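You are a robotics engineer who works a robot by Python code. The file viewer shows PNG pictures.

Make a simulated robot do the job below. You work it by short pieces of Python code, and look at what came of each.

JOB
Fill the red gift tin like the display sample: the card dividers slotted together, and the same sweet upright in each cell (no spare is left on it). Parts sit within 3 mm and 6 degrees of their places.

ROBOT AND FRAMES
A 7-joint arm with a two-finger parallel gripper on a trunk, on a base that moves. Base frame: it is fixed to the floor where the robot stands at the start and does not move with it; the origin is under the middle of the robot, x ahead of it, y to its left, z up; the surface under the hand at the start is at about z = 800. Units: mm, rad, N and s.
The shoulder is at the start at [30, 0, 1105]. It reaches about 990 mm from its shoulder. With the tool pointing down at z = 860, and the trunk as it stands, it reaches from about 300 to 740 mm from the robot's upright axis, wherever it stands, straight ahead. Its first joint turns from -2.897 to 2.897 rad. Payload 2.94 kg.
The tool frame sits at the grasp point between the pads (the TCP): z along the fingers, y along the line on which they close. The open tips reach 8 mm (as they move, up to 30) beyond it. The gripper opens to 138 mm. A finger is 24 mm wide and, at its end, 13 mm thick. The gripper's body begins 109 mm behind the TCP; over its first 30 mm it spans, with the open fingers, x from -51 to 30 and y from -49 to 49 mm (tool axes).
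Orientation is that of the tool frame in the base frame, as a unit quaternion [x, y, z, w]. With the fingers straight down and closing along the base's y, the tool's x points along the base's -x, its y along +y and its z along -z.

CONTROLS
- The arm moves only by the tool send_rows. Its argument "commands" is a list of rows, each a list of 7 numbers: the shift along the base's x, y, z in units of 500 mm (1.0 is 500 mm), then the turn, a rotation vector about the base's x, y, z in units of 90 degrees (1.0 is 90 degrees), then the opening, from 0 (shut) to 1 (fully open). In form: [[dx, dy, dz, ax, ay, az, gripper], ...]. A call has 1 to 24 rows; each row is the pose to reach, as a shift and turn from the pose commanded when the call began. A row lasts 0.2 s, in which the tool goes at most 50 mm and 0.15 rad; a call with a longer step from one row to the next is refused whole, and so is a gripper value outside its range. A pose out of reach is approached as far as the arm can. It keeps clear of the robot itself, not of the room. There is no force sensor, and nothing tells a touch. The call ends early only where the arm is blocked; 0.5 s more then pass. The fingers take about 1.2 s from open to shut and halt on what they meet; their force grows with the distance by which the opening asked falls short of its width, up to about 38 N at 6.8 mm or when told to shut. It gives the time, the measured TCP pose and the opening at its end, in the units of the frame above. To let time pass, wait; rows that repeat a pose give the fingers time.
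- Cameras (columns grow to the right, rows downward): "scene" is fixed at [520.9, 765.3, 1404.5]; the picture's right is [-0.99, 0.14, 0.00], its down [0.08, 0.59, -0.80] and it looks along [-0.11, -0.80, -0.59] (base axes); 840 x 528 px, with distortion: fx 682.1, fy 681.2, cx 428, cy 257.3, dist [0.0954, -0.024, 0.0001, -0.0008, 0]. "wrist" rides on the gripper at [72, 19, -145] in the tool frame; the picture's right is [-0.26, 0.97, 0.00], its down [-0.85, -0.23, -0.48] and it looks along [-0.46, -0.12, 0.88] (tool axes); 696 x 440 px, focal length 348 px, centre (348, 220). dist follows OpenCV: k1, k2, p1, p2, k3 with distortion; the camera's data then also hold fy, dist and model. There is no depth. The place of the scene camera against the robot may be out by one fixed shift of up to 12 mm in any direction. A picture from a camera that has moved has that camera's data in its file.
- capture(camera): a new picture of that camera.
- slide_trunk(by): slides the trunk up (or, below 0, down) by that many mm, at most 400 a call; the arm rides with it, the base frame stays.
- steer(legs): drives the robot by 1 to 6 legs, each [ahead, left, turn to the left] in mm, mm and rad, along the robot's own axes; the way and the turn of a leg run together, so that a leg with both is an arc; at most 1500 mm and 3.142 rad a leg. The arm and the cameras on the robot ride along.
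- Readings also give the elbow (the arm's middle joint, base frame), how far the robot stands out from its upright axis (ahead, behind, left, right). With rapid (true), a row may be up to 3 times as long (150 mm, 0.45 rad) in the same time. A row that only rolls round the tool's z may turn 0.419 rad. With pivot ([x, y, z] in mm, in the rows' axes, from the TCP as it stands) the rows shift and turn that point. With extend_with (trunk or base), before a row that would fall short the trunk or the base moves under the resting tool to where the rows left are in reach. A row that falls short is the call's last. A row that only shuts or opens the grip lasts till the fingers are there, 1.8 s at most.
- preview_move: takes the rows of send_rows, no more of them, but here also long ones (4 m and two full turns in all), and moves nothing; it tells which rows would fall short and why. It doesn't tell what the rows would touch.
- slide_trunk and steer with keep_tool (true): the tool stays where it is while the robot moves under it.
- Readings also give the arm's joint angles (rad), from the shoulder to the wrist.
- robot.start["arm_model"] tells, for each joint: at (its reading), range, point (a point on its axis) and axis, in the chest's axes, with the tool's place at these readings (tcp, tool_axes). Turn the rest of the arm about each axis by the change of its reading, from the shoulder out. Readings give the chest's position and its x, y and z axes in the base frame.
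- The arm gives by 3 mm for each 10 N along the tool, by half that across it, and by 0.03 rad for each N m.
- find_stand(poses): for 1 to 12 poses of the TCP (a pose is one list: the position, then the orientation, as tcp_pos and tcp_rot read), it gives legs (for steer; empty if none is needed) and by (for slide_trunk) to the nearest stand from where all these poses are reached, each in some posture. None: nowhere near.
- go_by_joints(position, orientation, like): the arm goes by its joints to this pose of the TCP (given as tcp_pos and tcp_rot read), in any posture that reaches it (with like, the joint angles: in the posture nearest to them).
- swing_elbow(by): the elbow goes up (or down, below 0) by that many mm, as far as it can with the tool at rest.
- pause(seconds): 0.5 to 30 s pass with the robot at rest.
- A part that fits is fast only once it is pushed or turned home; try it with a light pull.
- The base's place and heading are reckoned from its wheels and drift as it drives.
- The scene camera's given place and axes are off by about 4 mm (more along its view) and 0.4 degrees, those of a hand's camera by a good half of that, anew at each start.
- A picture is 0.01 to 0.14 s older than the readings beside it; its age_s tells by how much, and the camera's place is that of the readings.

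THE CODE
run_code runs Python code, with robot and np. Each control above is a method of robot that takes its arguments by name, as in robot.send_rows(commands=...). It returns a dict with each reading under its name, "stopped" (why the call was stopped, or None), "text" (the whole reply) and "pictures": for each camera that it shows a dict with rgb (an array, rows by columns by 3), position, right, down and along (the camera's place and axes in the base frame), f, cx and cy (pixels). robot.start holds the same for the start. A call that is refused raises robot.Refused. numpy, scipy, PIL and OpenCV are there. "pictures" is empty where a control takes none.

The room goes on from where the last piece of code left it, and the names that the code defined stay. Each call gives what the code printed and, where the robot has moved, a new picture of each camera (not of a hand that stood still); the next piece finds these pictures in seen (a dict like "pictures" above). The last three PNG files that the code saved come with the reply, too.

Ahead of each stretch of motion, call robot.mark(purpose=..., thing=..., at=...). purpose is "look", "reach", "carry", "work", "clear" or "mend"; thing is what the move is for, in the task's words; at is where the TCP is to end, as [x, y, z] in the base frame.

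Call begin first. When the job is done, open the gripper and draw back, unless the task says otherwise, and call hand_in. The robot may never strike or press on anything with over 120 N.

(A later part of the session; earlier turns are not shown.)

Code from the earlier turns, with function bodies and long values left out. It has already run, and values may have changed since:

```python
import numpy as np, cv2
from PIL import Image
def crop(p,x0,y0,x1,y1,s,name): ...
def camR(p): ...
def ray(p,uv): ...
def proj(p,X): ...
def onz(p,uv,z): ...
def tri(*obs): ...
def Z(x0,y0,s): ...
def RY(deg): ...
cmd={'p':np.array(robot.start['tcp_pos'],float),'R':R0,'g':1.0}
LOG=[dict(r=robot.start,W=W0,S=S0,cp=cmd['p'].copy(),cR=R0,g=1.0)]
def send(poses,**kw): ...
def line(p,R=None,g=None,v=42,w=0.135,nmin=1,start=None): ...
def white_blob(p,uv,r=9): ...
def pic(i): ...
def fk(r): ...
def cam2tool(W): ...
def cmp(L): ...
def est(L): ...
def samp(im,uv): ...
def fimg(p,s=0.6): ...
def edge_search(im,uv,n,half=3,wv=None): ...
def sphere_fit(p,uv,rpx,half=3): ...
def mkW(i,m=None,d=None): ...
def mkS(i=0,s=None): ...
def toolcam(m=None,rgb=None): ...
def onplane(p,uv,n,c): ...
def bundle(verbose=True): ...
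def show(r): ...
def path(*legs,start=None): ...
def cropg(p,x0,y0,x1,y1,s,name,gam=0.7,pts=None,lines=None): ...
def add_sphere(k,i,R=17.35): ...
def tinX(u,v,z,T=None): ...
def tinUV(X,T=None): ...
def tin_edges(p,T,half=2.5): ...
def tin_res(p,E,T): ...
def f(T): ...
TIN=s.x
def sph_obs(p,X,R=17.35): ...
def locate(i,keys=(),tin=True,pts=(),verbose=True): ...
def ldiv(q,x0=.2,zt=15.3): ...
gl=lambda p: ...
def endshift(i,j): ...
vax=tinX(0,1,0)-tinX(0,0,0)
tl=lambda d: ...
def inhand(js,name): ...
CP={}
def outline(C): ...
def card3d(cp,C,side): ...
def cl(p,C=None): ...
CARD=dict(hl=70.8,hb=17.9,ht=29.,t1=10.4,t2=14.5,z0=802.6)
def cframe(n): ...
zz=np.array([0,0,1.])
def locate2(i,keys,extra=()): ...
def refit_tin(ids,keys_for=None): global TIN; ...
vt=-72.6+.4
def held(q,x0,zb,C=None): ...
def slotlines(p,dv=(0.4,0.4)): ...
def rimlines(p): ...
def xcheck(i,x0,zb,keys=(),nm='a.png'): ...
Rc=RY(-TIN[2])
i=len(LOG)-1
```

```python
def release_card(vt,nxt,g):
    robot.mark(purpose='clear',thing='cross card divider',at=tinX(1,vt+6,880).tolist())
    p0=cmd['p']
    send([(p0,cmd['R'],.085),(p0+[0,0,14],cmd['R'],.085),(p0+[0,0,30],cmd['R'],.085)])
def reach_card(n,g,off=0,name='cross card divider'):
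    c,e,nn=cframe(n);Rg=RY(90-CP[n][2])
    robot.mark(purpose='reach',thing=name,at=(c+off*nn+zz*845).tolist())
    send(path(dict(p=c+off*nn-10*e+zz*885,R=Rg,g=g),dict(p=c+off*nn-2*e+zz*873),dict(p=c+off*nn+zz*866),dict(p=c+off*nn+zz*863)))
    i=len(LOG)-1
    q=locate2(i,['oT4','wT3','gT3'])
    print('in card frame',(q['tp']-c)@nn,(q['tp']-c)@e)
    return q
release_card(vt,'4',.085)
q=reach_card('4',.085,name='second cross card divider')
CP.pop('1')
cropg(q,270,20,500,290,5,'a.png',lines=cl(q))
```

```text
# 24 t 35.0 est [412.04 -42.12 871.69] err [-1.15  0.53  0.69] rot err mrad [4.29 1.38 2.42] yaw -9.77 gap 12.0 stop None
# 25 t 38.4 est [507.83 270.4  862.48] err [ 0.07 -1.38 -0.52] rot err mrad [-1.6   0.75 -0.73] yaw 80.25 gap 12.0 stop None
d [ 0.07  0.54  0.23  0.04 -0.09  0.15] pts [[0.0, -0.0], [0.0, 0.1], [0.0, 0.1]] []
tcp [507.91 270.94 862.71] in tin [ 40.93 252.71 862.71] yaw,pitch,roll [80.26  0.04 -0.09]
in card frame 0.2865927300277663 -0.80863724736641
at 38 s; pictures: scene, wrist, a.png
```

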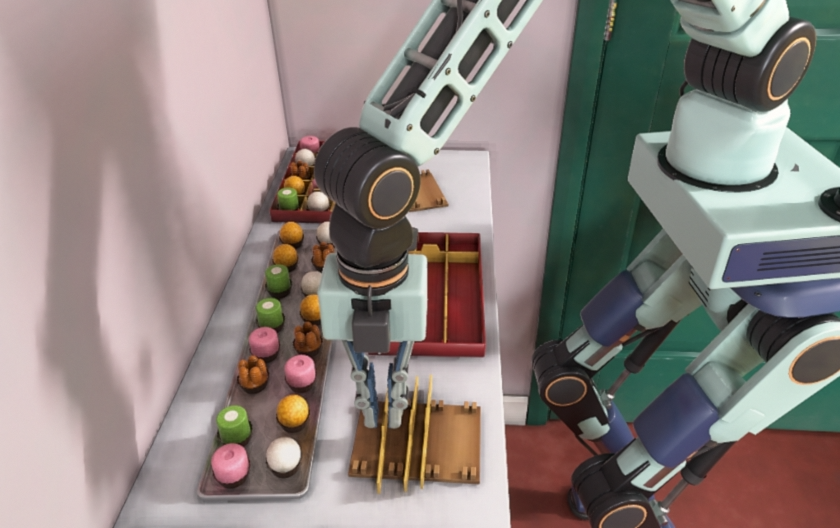

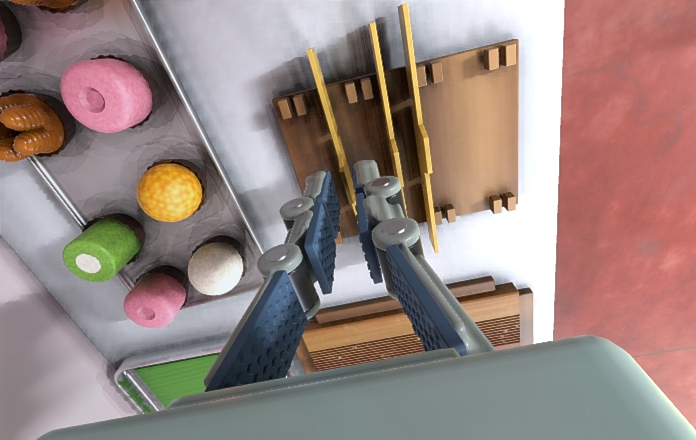

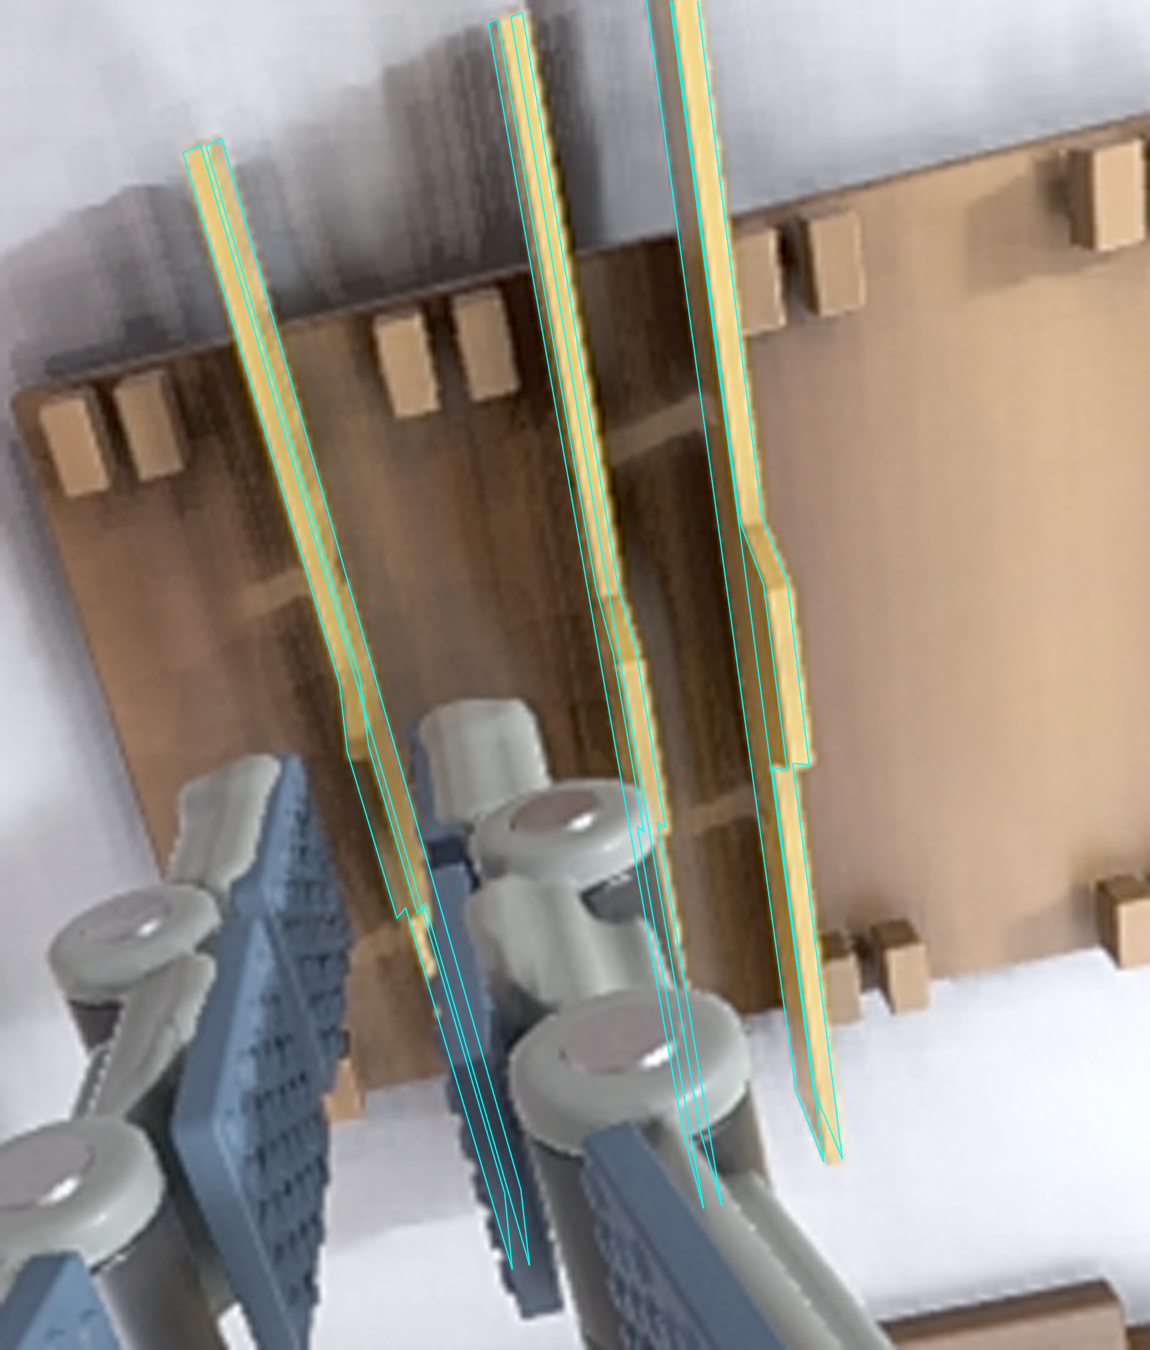

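```python
def card_end(i,zs):
    T=toolcam(rgb=LOG[i]['W']['rgb']);im=fimg(T,.4);Y=(im[...,0]+im[...,1])/2-im[...,2]*1.0+0.6*(im[...,1]-im[...,0])
    xs=np.arange(62,79,.1);out=[]
    for y in(-.5,0,.5):
        v=samp(Y[...,None],proj(T,np.c_[xs,np.full_like(xs,y),np.full_like(xs,zs)]))[:,0]
        hi=np.median(v[xs<66.5]);lo=np.median(v[xs>75]);j=np.where(v>(hi+lo)/2)[0];j=j[np.r_[np.diff(j)>3,True]][0];out.append(xs[j])
    return np.mean(out)
print([round(card_end(j,25),2) for j in(19,20,21,22,23)])
def grip_card(n,z=845.2,off=0,along=0):
    c,e,nn=cframe(n);Rg=cmd['R'];g=cmd['g'];P=c+off*nn+along*e
    r=send([(P+zz*h,Rg,g) for h in(856,(856+z)/2-1,z)]+[(P+zz*z,Rg,0)])
    i=len(LOG)-1;zg=LOG[i]['est'][0][2]
    return r,zg-802.6,card_end(i,zg-820.5)
r,zb,xe=grip_card('4',along=.5);print(zb,xe)
assert 1.5<r['finger_gap']<3.5
def carry_card(vt,x0,zb,name):
    Rc=RY(-TIN[2]);u=1.45+x0
    robot.mark(purpose='carry',thing=name,at=tinX(x0,vt,800+zb).tolist())
    p0=cmd['p'];h=819.1+zb
    return send(path(dict(p=p0+[0,0,14]),dict(p=p0+[0,-4,44]),dict(p=tinX(u,vt+12,h+28),R=Rc),dict(p=tinX(u,vt+2,h+15)),dict(p=tinX(u,vt,h+7)),dict(p=tinX(u,vt,h+3))))
x0=xe-card_end(19,25)+.05;vt=-24.2+.3
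r=carry_card(vt,x0,zb,'second cross card divider')
i=len(LOG)-1
x0=card_end(i,zb-17.9)-card_end(21,25)+.05;print(x0)
q=xcheck(i,x0,zb,[])
```

```text
[np.float64(70.4), np.float64(70.6), np.float64(70.6), np.float64(70.77), np.float64(70.6)]
# 26 t 40.0 est [508.04 272.28 845.67] err [ 0.2  -0.    0.47] rot err mrad [-1.59  0.57 -1.  ] yaw 80.24 gap 2.3 stop None
43.07367094068081 70.90000000000012
# 27 t 43.7 est [422.2    4.33 864.92] err [ 0.26 -0.83 -0.25] rot err mrad [-4.23  1.1  -0.56] yaw -9.94 gap 2.3 stop None
0.7166666666666714
d [-0.82  0.78  0.32  0.25 -0.15 -0.73] pts [] [((0, 1), 32, [0.11, -0.16]), ((0, -1), 34, [-0.21, 0.07]), ((1, 1), 34, [-0.0, -0.03]), ((1, -1), 40, [0.19, -0.22])]
tcp [421.39   5.11 865.24] in tin [  1.45 -24.04 865.24] yaw,pitch,roll [-9.99  0.05 -0.23]
card ends/bottom [[-69.73, -24.12, 822.19], [-23.48, -24.18, 822.18], [24.92, -24.25, 822.16], [71.17, -24.3, 822.15]]
at 44 s; pictures: scene, wrist, a.png
```

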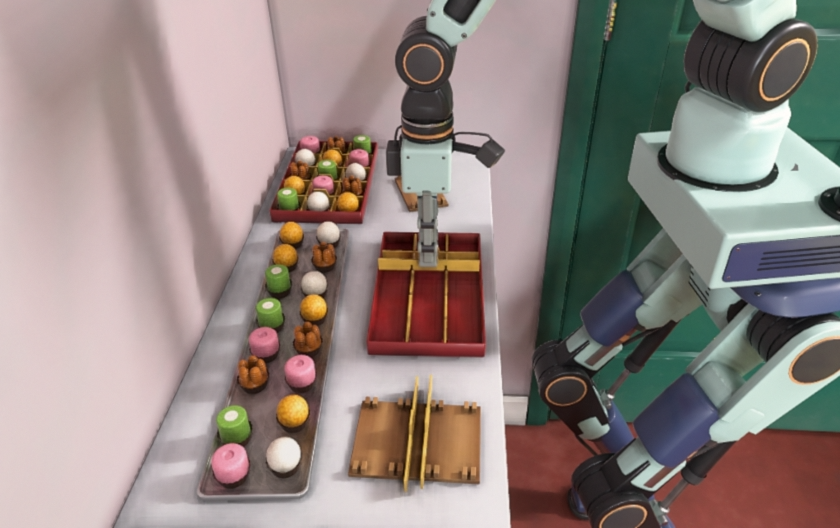

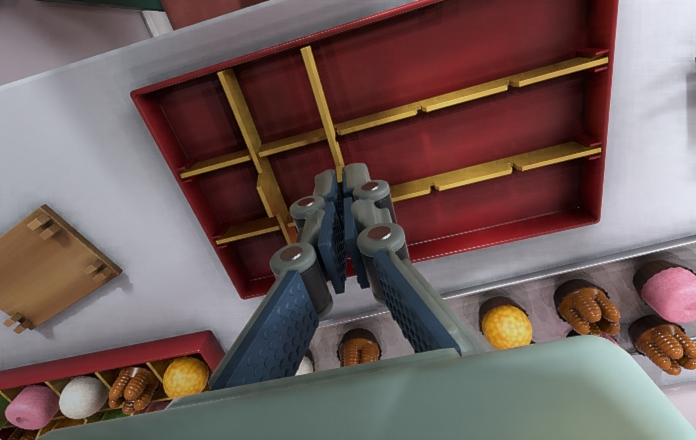

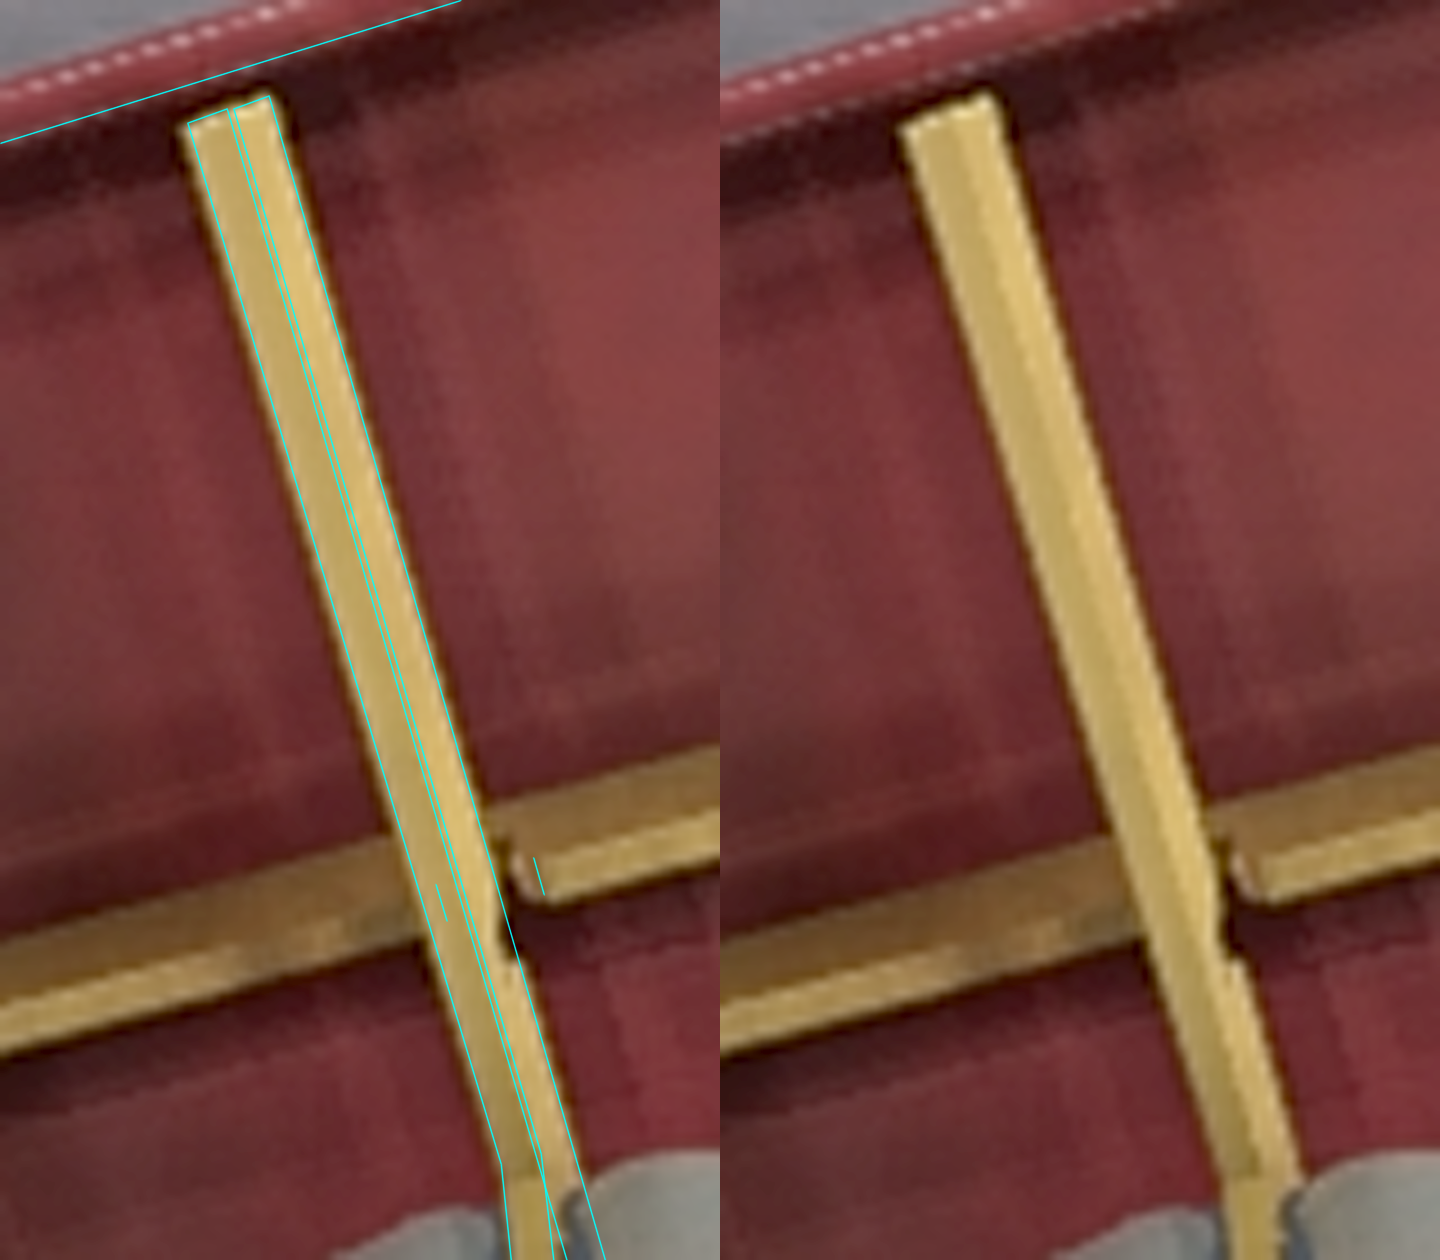

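```python
def insert_card(du,dv,x0,zb):
    Rc=cmd['R'];u,v,_=tinUV(cmd['p']);u+=du;v+=dv
    r=send([(tinX(u,v,zb+h),Rc,0) for h in(819.5,815,810.5)])
    i=len(LOG)-1;q=xcheck(i,x0,zb,[])
    rot=(q['tR']*Rc.inv()).as_rotvec();xe=card_end(i,zb-17.9)-card_end(21,25)+.05
    ok=q['tp'][2]-cmd['p'][2]<1.2 and abs(rot@vax)<.007 and abs(xe-x0)<.35
    print('ok',ok,rot*1e3,xe)
    if ok:
        cu=tinUV(q['tp']+q['tR'].apply([x0,0,zb]))[0];u-=np.clip(cu,-.5,.5)*.7
        r=send([(tinX(u,v,zb+h),Rc,0) for h in(805,801,798.2)])
        i=len(LOG)-1;q=xcheck(i,x0,zb,[])
    cropg(mkS(i),365,190,495,360,7,'b.png')
    return ok
insert_card(-.45,.1,x0,zb)
```

```text
# 28 t 44.6 est [421.59   6.5  854.09] err [0.07 1.17 0.52] rot err mrad [-4.2   0.98  1.07] yaw -9.85 gap 2.3 stop None
d [-1.03  0.06 -0.11  0.03 -0.13 -0.74] pts [] [((0, 1), 29, [0.14, -0.08]), ((0, -1), 36, [-0.25, 0.11]), ((1, 1), 34, [0.02, 0.02]), ((1, -1), 40, [0.23, -0.19])]
tcp [420.56   6.56 853.99] in tin [  0.39 -22.75 853.99] yaw,pitch,roll [-9.89  0.05 -0.24]
card ends/bottom [[-70.78, -22.96, 810.92], [-24.53, -22.94, 810.92], [23.87, -22.93, 810.91], [70.12, -22.91, 810.91]]
ok True [-4.18  0.85  0.32] 0.6500000000000086
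# 29 t 45.4 est [421.91   5.88 842.83] err [0.16 0.59 1.56] rot err mrad [ 6.39  1.06 -1.  ] yaw -9.97 gap 2.3 stop None
d [-1.31 -0.26  0.86 -0.02 -0.13 -0.49] pts [] [((0, 1), 30, [0.08, -0.0]), ((0, -1), 26, [-0.16, 0.05]), ((1, 1), 33, [-0.01, 0.02]), ((1, -1), 40, [0.16, -0.27])]
tcp [420.6    5.62 843.69] in tin [  0.59 -23.68 843.69] yaw,pitch,roll [-10.     0.05   0.37]
card ends/bottom [[-70.66, -23.31, 800.76], [-24.41, -23.38, 800.67], [23.99, -23.45, 800.57], [70.24, -23.52, 800.48]]
at 45 s; pictures: scene, wrist, a.png, b.png
```

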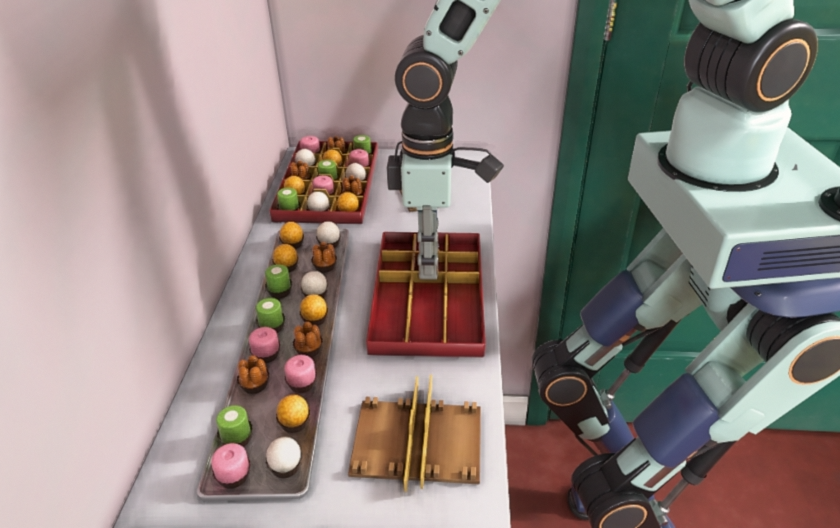

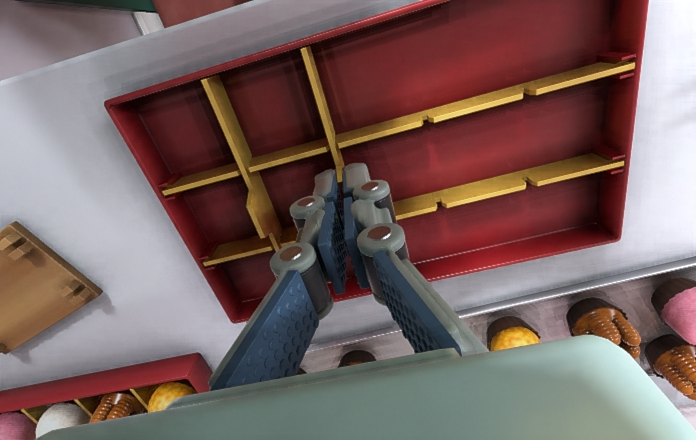

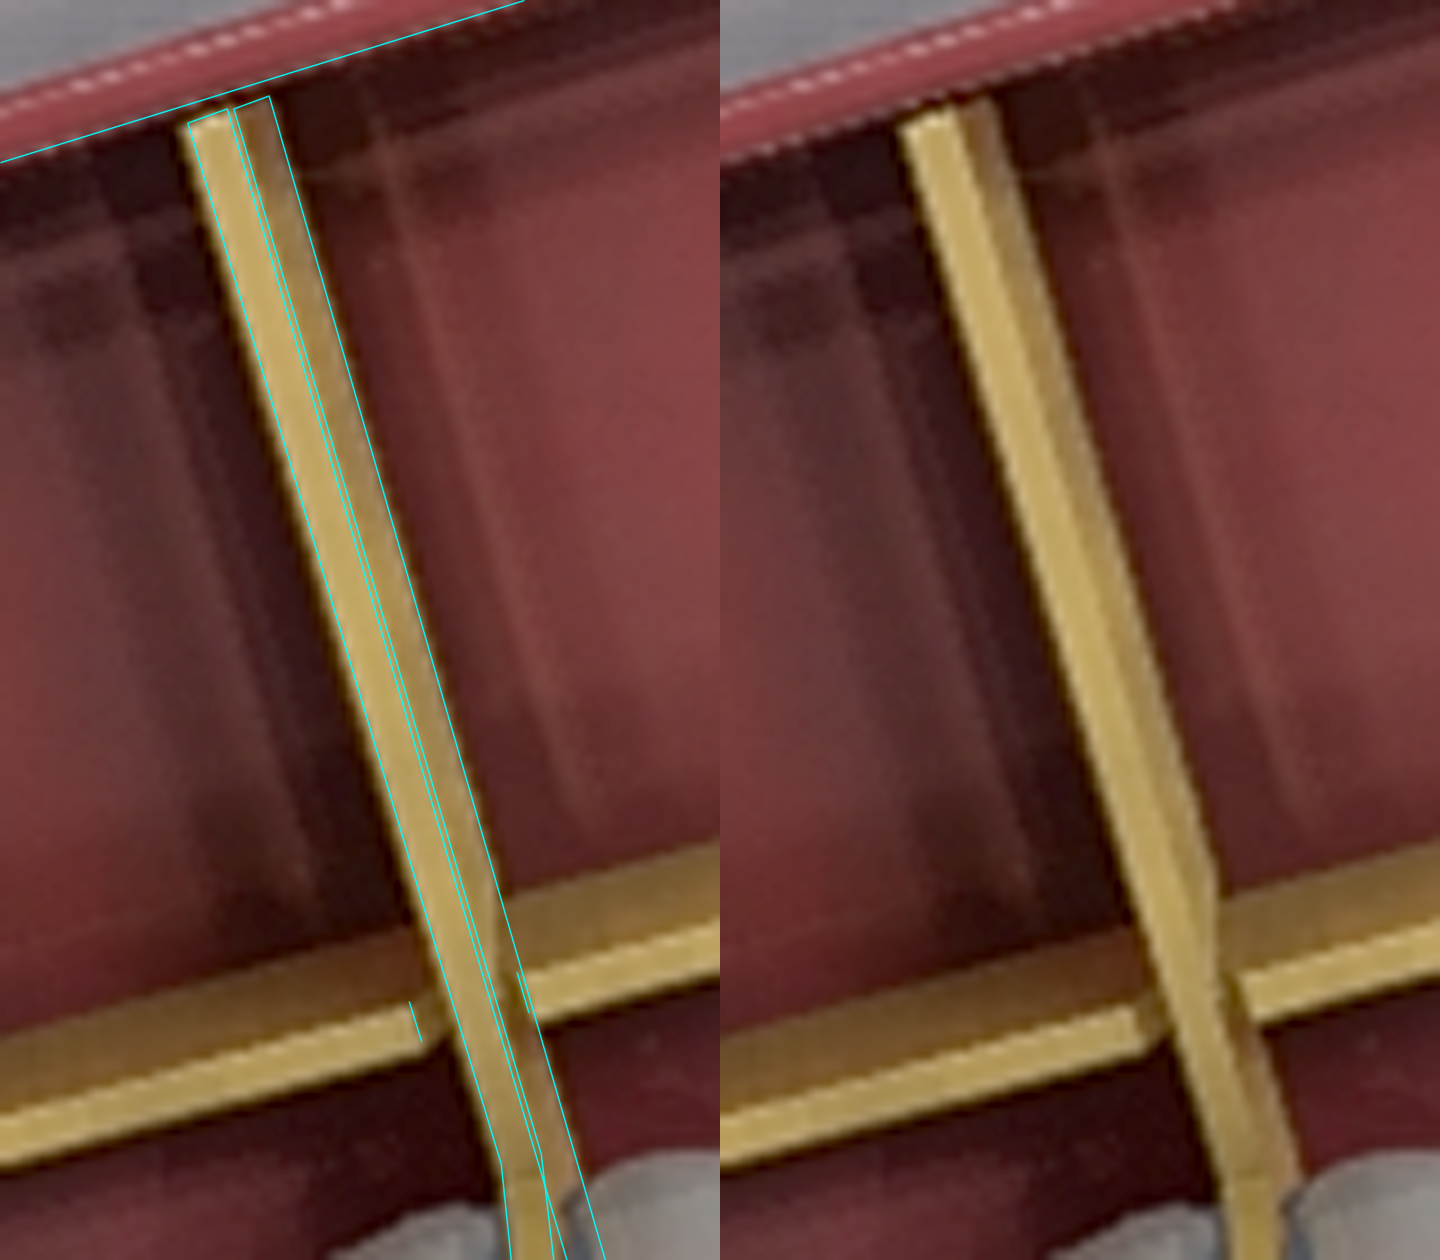

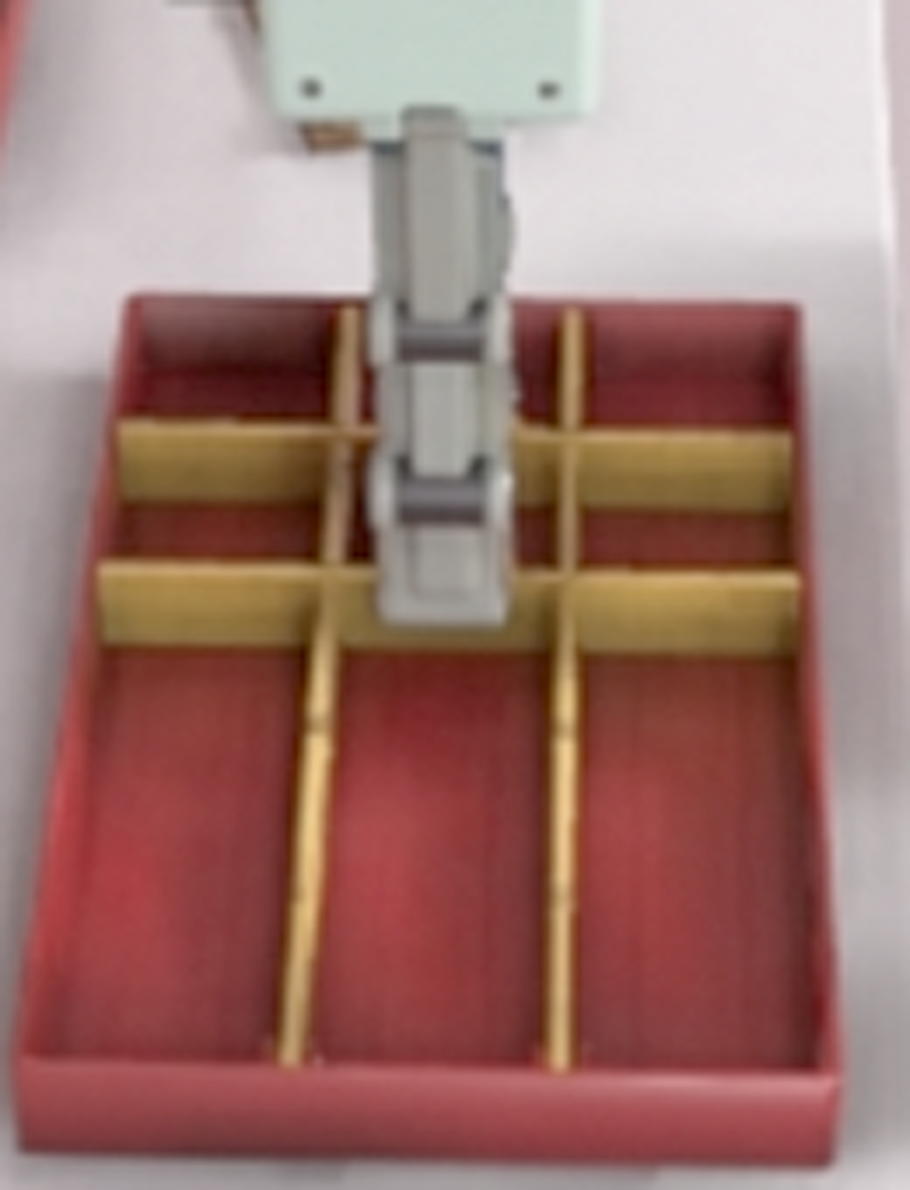

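```python
release_card(vt,'3',.085)
CP.pop('4')
c,e,nn=cframe('3');Rg=RY(90-CP['3'][2]);g=5.7/138;off=1.0
robot.mark(purpose='reach',thing='third cross card divider',at=(c+off*nn+zz*849).tolist())
send(path(dict(p=c+off*nn-10*e+zz*885,R=Rg,g=g),dict(p=c+off*nn-2*e+zz*873),dict(p=c+off*nn+.5*e+zz*866),dict(p=c+off*nn+.5*e+zz*862.5)))
i=len(LOG)-1
q=locate2(i,['oT4','wT3','gT3'])
print('in card frame',(q['tp']-c)@nn,(q['tp']-c)@e)
cropg(q,280,20,420,220,7,'a.png',lines=cl(q))
cropg(q,280,20,420,220,7,'b.png')
cropg(mkS(i),365,380,465,470,11,'c.png')
```

```text
# 30 t 46.9 est [422.65   5.26 871.37] err [ 0.9  -0.03  0.09] rot err mrad [3.63 1.5  0.27] yaw -9.9 gap 12.0 stop None
# 31 t 50.5 est [479.76 274.23 862.56] err [0.64 0.15 0.06] rot err mrad [ 0.82 -0.82  0.41] yaw 78.0 gap 4.8 stop None
d [-0.04 -0.48 -0.06 -0.03  0.04 -0.13] pts [[-0.1, -0.2], [0.0, 0.1], [0.0, -0.0]] []
tcp [479.72 273.75 862.49] in tin [ 12.68 250.63 862.49] yaw,pitch,roll [77.99 -0.04  0.05]
in card frame 1.6609172100166882 0.3041585857832393
at 51 s; pictures: scene, wrist, a.png, b.png, c.png
```

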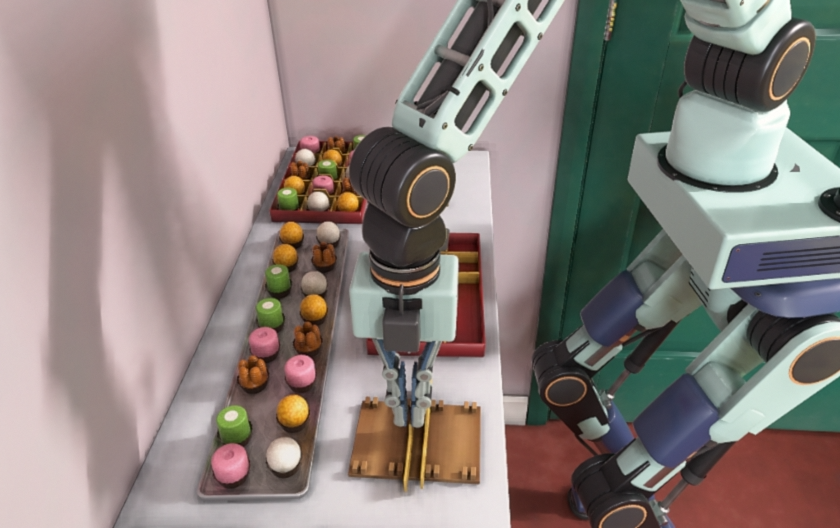

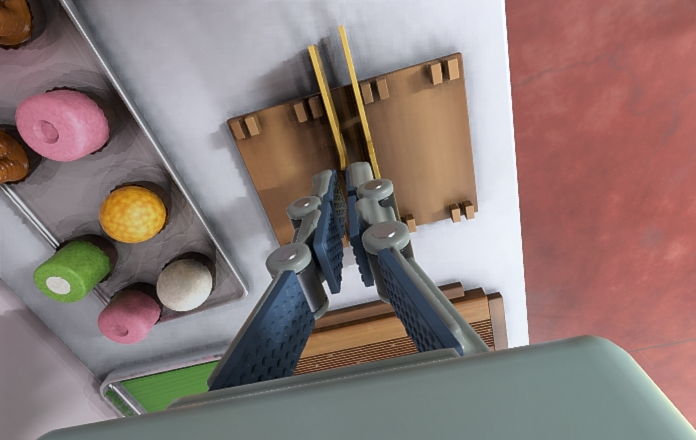

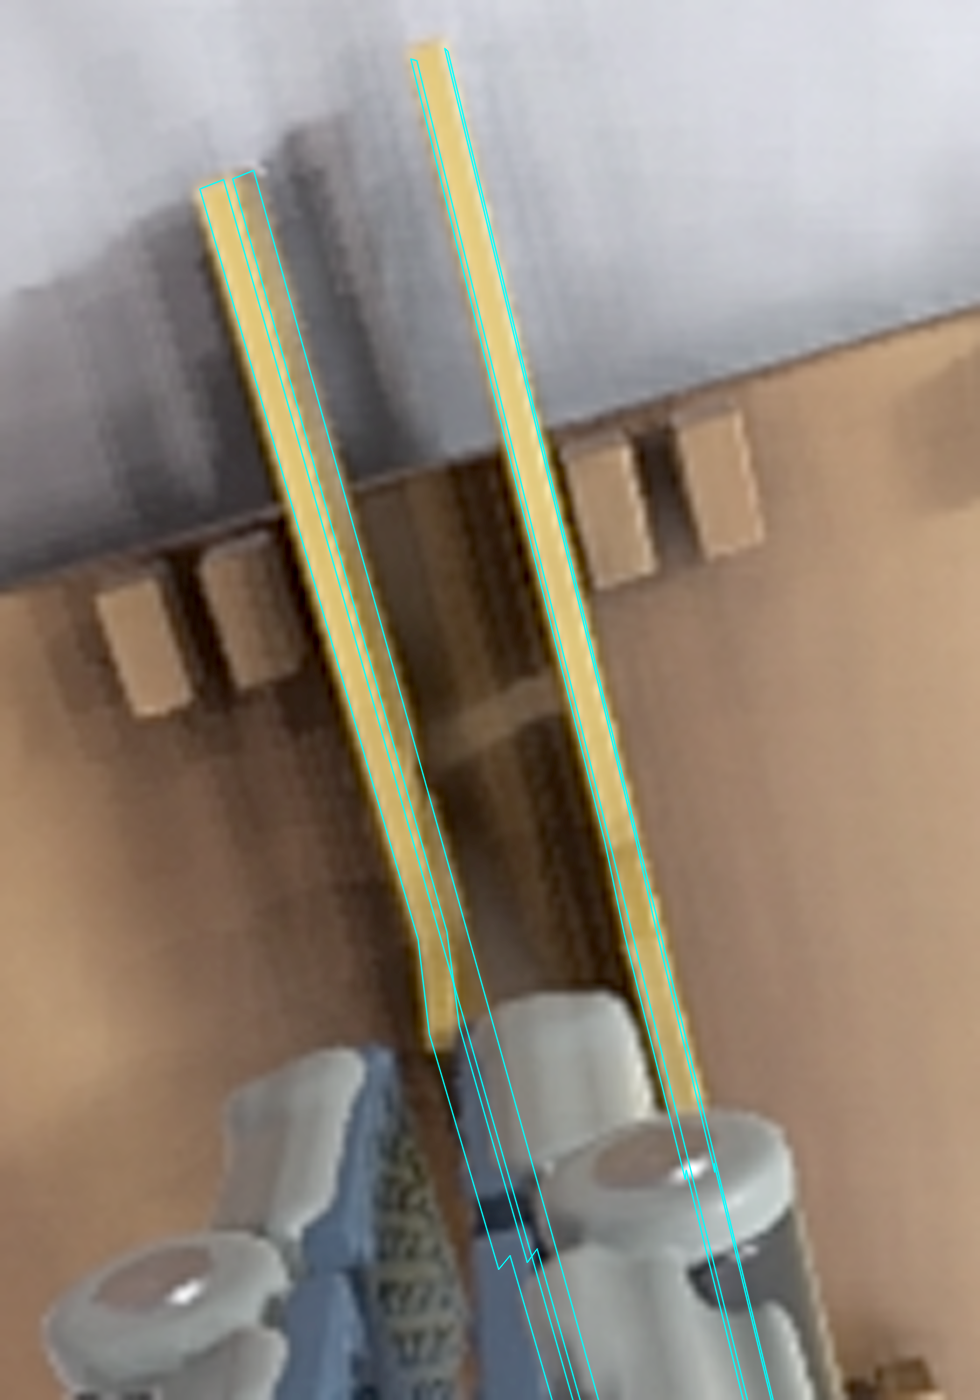

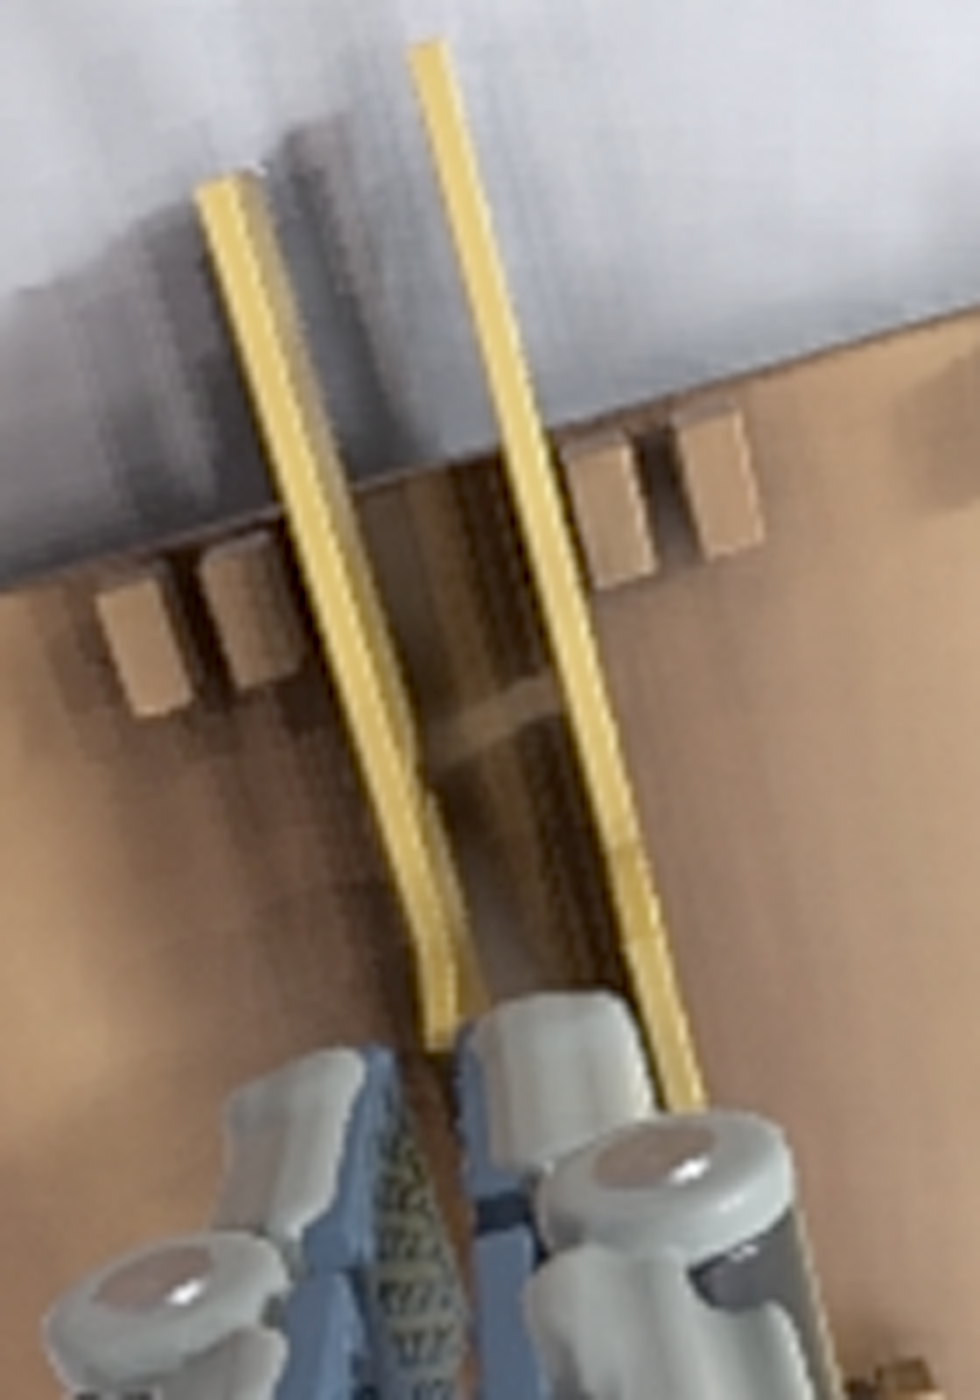

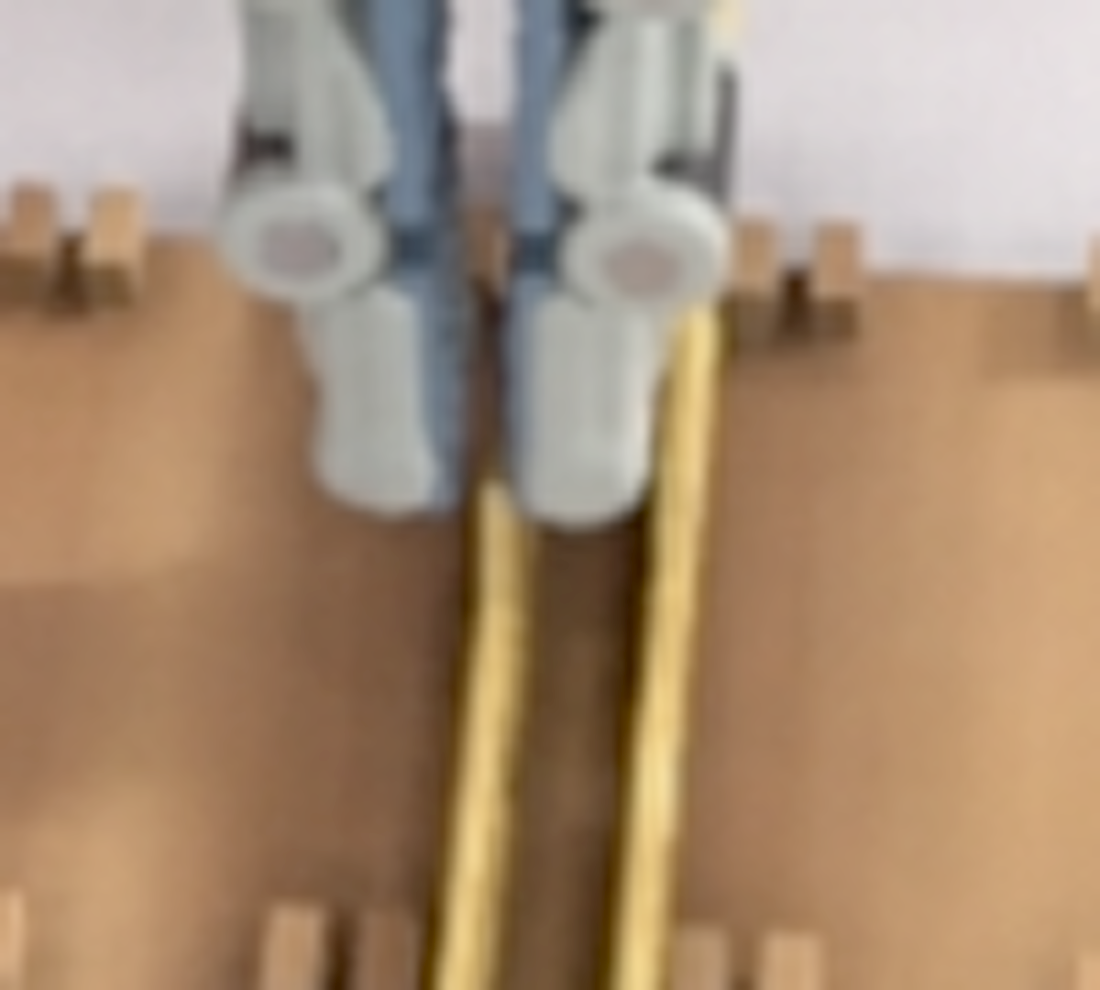

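```python
f31=Z(280,20,7);T=toolcam()
for nm,u in [('Rpad',(455,1047)),('Rpad2',(462,1120)),('Rtipback',(610,993)),('Rback1',(636,1025)),('Rback2',(650,1080)),('Rback3',(655,1105)),('Lpad',(393,1052)),('Lback',(226,1110))]:
    X=onplane(T,f31(*u),[1,0,0],11.6);W_=q['tp']+q['tR'].apply(X);print(nm,X,'n',round((W_-c)@nn,2),'z',round(W_[2],1))
for nm,u,z in [('c3 L',(424,1048),831.5),('c3 R',(456,1042),831.5),('c2 L',(625,943),831.5),('c2 R',(659,935),831.5),('c2 L',(668,1110),831.5),('c2 R',(702,1105),831.5),('post',(565,462),811),('post',(598,587),811),('c2L',(512,470),820.5),('c2R',(551,465),820.5)]:
    W_=onz(q,f31(*u),z);print(nm,round((W_-c)@nn,2),round((W_-c)@e,2))
```

```text
Rpad [11.6   2.83 24.05] n -1.15 z 838.4
Rpad2 [11.6   3.47  9.17] n -1.8 z 853.3
Rtipback [11.6  14.84 27.12] n -13.16 z 835.4
Rback1 [11.6  16.36 18.98] n -14.68 z 843.5
Rback2 [11.6  16.68  7.81] n -15.01 z 854.7
Rback3 [11.6  16.73  3.2 ] n -15.06 z 859.3
Lpad [11.6  -2.04 26.43] n 3.72 z 836.1
Lback [ 11.6  -14.96  23.14] n 16.64 z 839.4
c3 L 1.92 -9.37
c3 R -0.6 -9.2
c2 L -15.04 -13.48
c2 R -17.67 -13.42
c2 L -15.15 0.55
c2 R -17.81 0.83
post -18.99 -45.15
post -19.23 -35.48
c2L -15.12 -46.9
c2R -17.97 -46.49
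at 51 s; pictures: none, as the robot has not moved
```

```python
off=0.7
r=send([(c+off*nn+.5*e+zz*h,Rg,g) for h in(860,857.5,855.5)])
i=len(LOG)-1
q=locate2(i,['oT4','wT3','gT3'])
print('in card frame',(q['tp']-c)@nn,(q['tp']-c)@e)
cropg(q,280,20,420,220,7,'a.png',lines=cl(q))
cropg(mkS(i),365,380,465,470,11,'c.png')
```

```text
# 32 t 51.5 est [479.17 274.08 855.98] err [ 0.35 -0.06  0.48] rot err mrad [ 1.15 -0.72  0.64] yaw 78.01 gap 5.3 stop None
d [-0.13 -0.15 -0.04 -0.    0.01 -0.07] pts [[0.0, -0.2], [0.1, 0.1], [-0.1, 0.0]] []
tcp [479.03 273.93 855.94] in tin [ 11.97 250.69 855.94] yaw,pitch,roll [78.01 -0.04  0.07]
in card frame 0.9522458120875932 0.33500840547479904
at 52 s; pictures: scene, wrist, a.png, c.png
```

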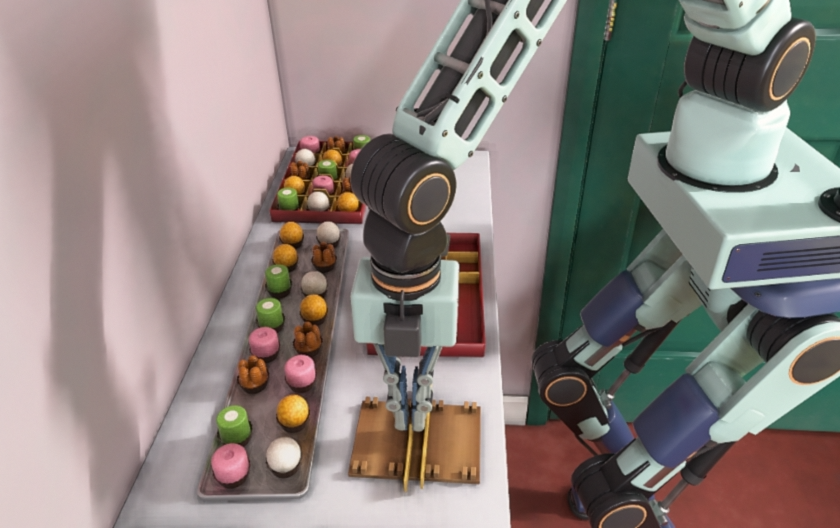

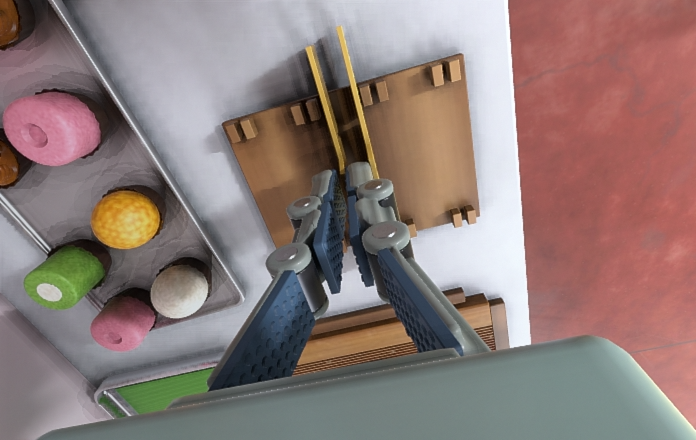

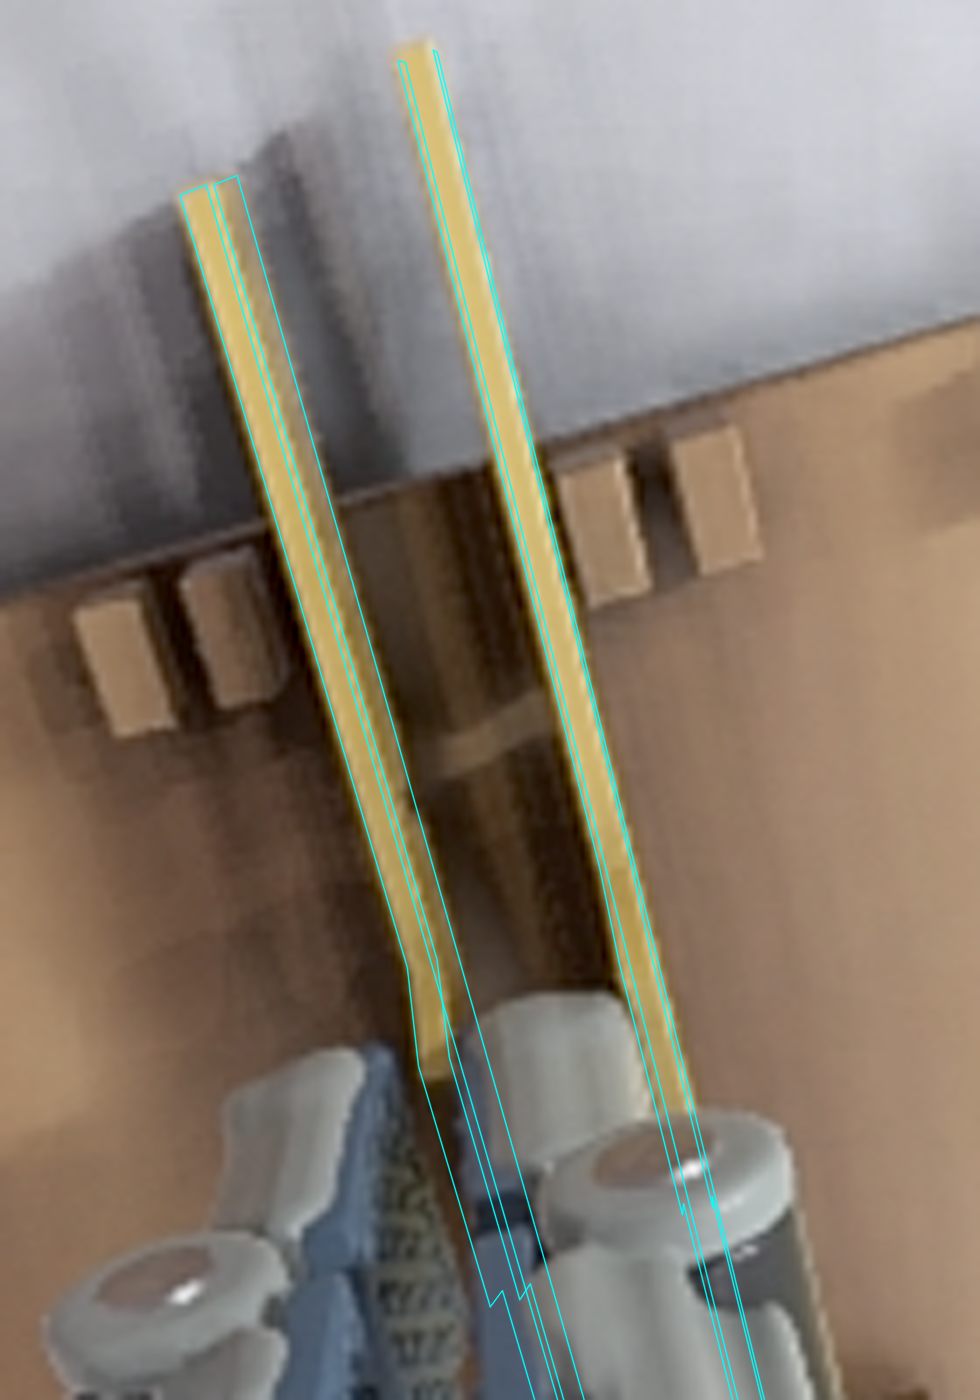

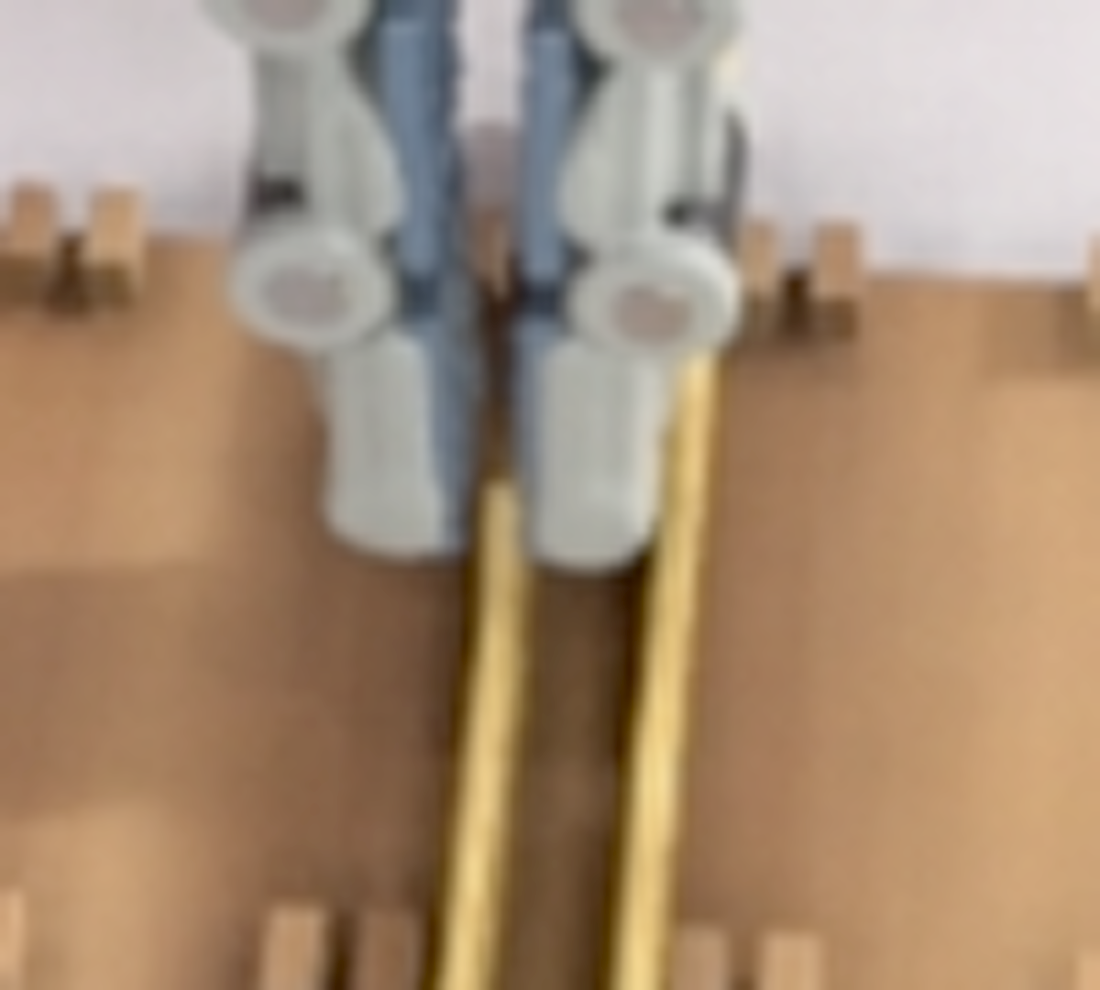

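```python
P=c+1.3*nn+.5*e
r=send([(P+zz*h,Rg,g) for h in(852,848.5)]+[(P+zz*848.5,Rg,0)])
i=len(LOG)-1
q=locate2(i,['oT4','wT3','gT3'])
zb=q['tp'][2]-802.6;xe=card_end(i,zb-17.9);print(zb,xe)
cropg(q,280,10,420,210,7,'a.png',lines=cl(q))
cropg(mkS(i),365,380,465,500,9,'c.png')
```

```text
# 33 t 52.9 est [479.61 274.6  849.24] err [0.2  0.58 0.74] rot err mrad [ 1.79 -0.63  0.6 ] yaw 78.01 gap 2.4 stop None
d [-0.5  -0.45 -0.68  0.    0.2  -0.15] pts [[-0.0, -0.3], [0.1, -0.0], [0.0, -0.0]] []
tcp [479.11 274.15 848.57] in tin [ 12.01 250.91 848.57] yaw,pitch,roll [78.   -0.02  0.1 ]
45.9661260147941 71.03333333333346
at 53 s; pictures: scene, wrist, a.png, c.png
```

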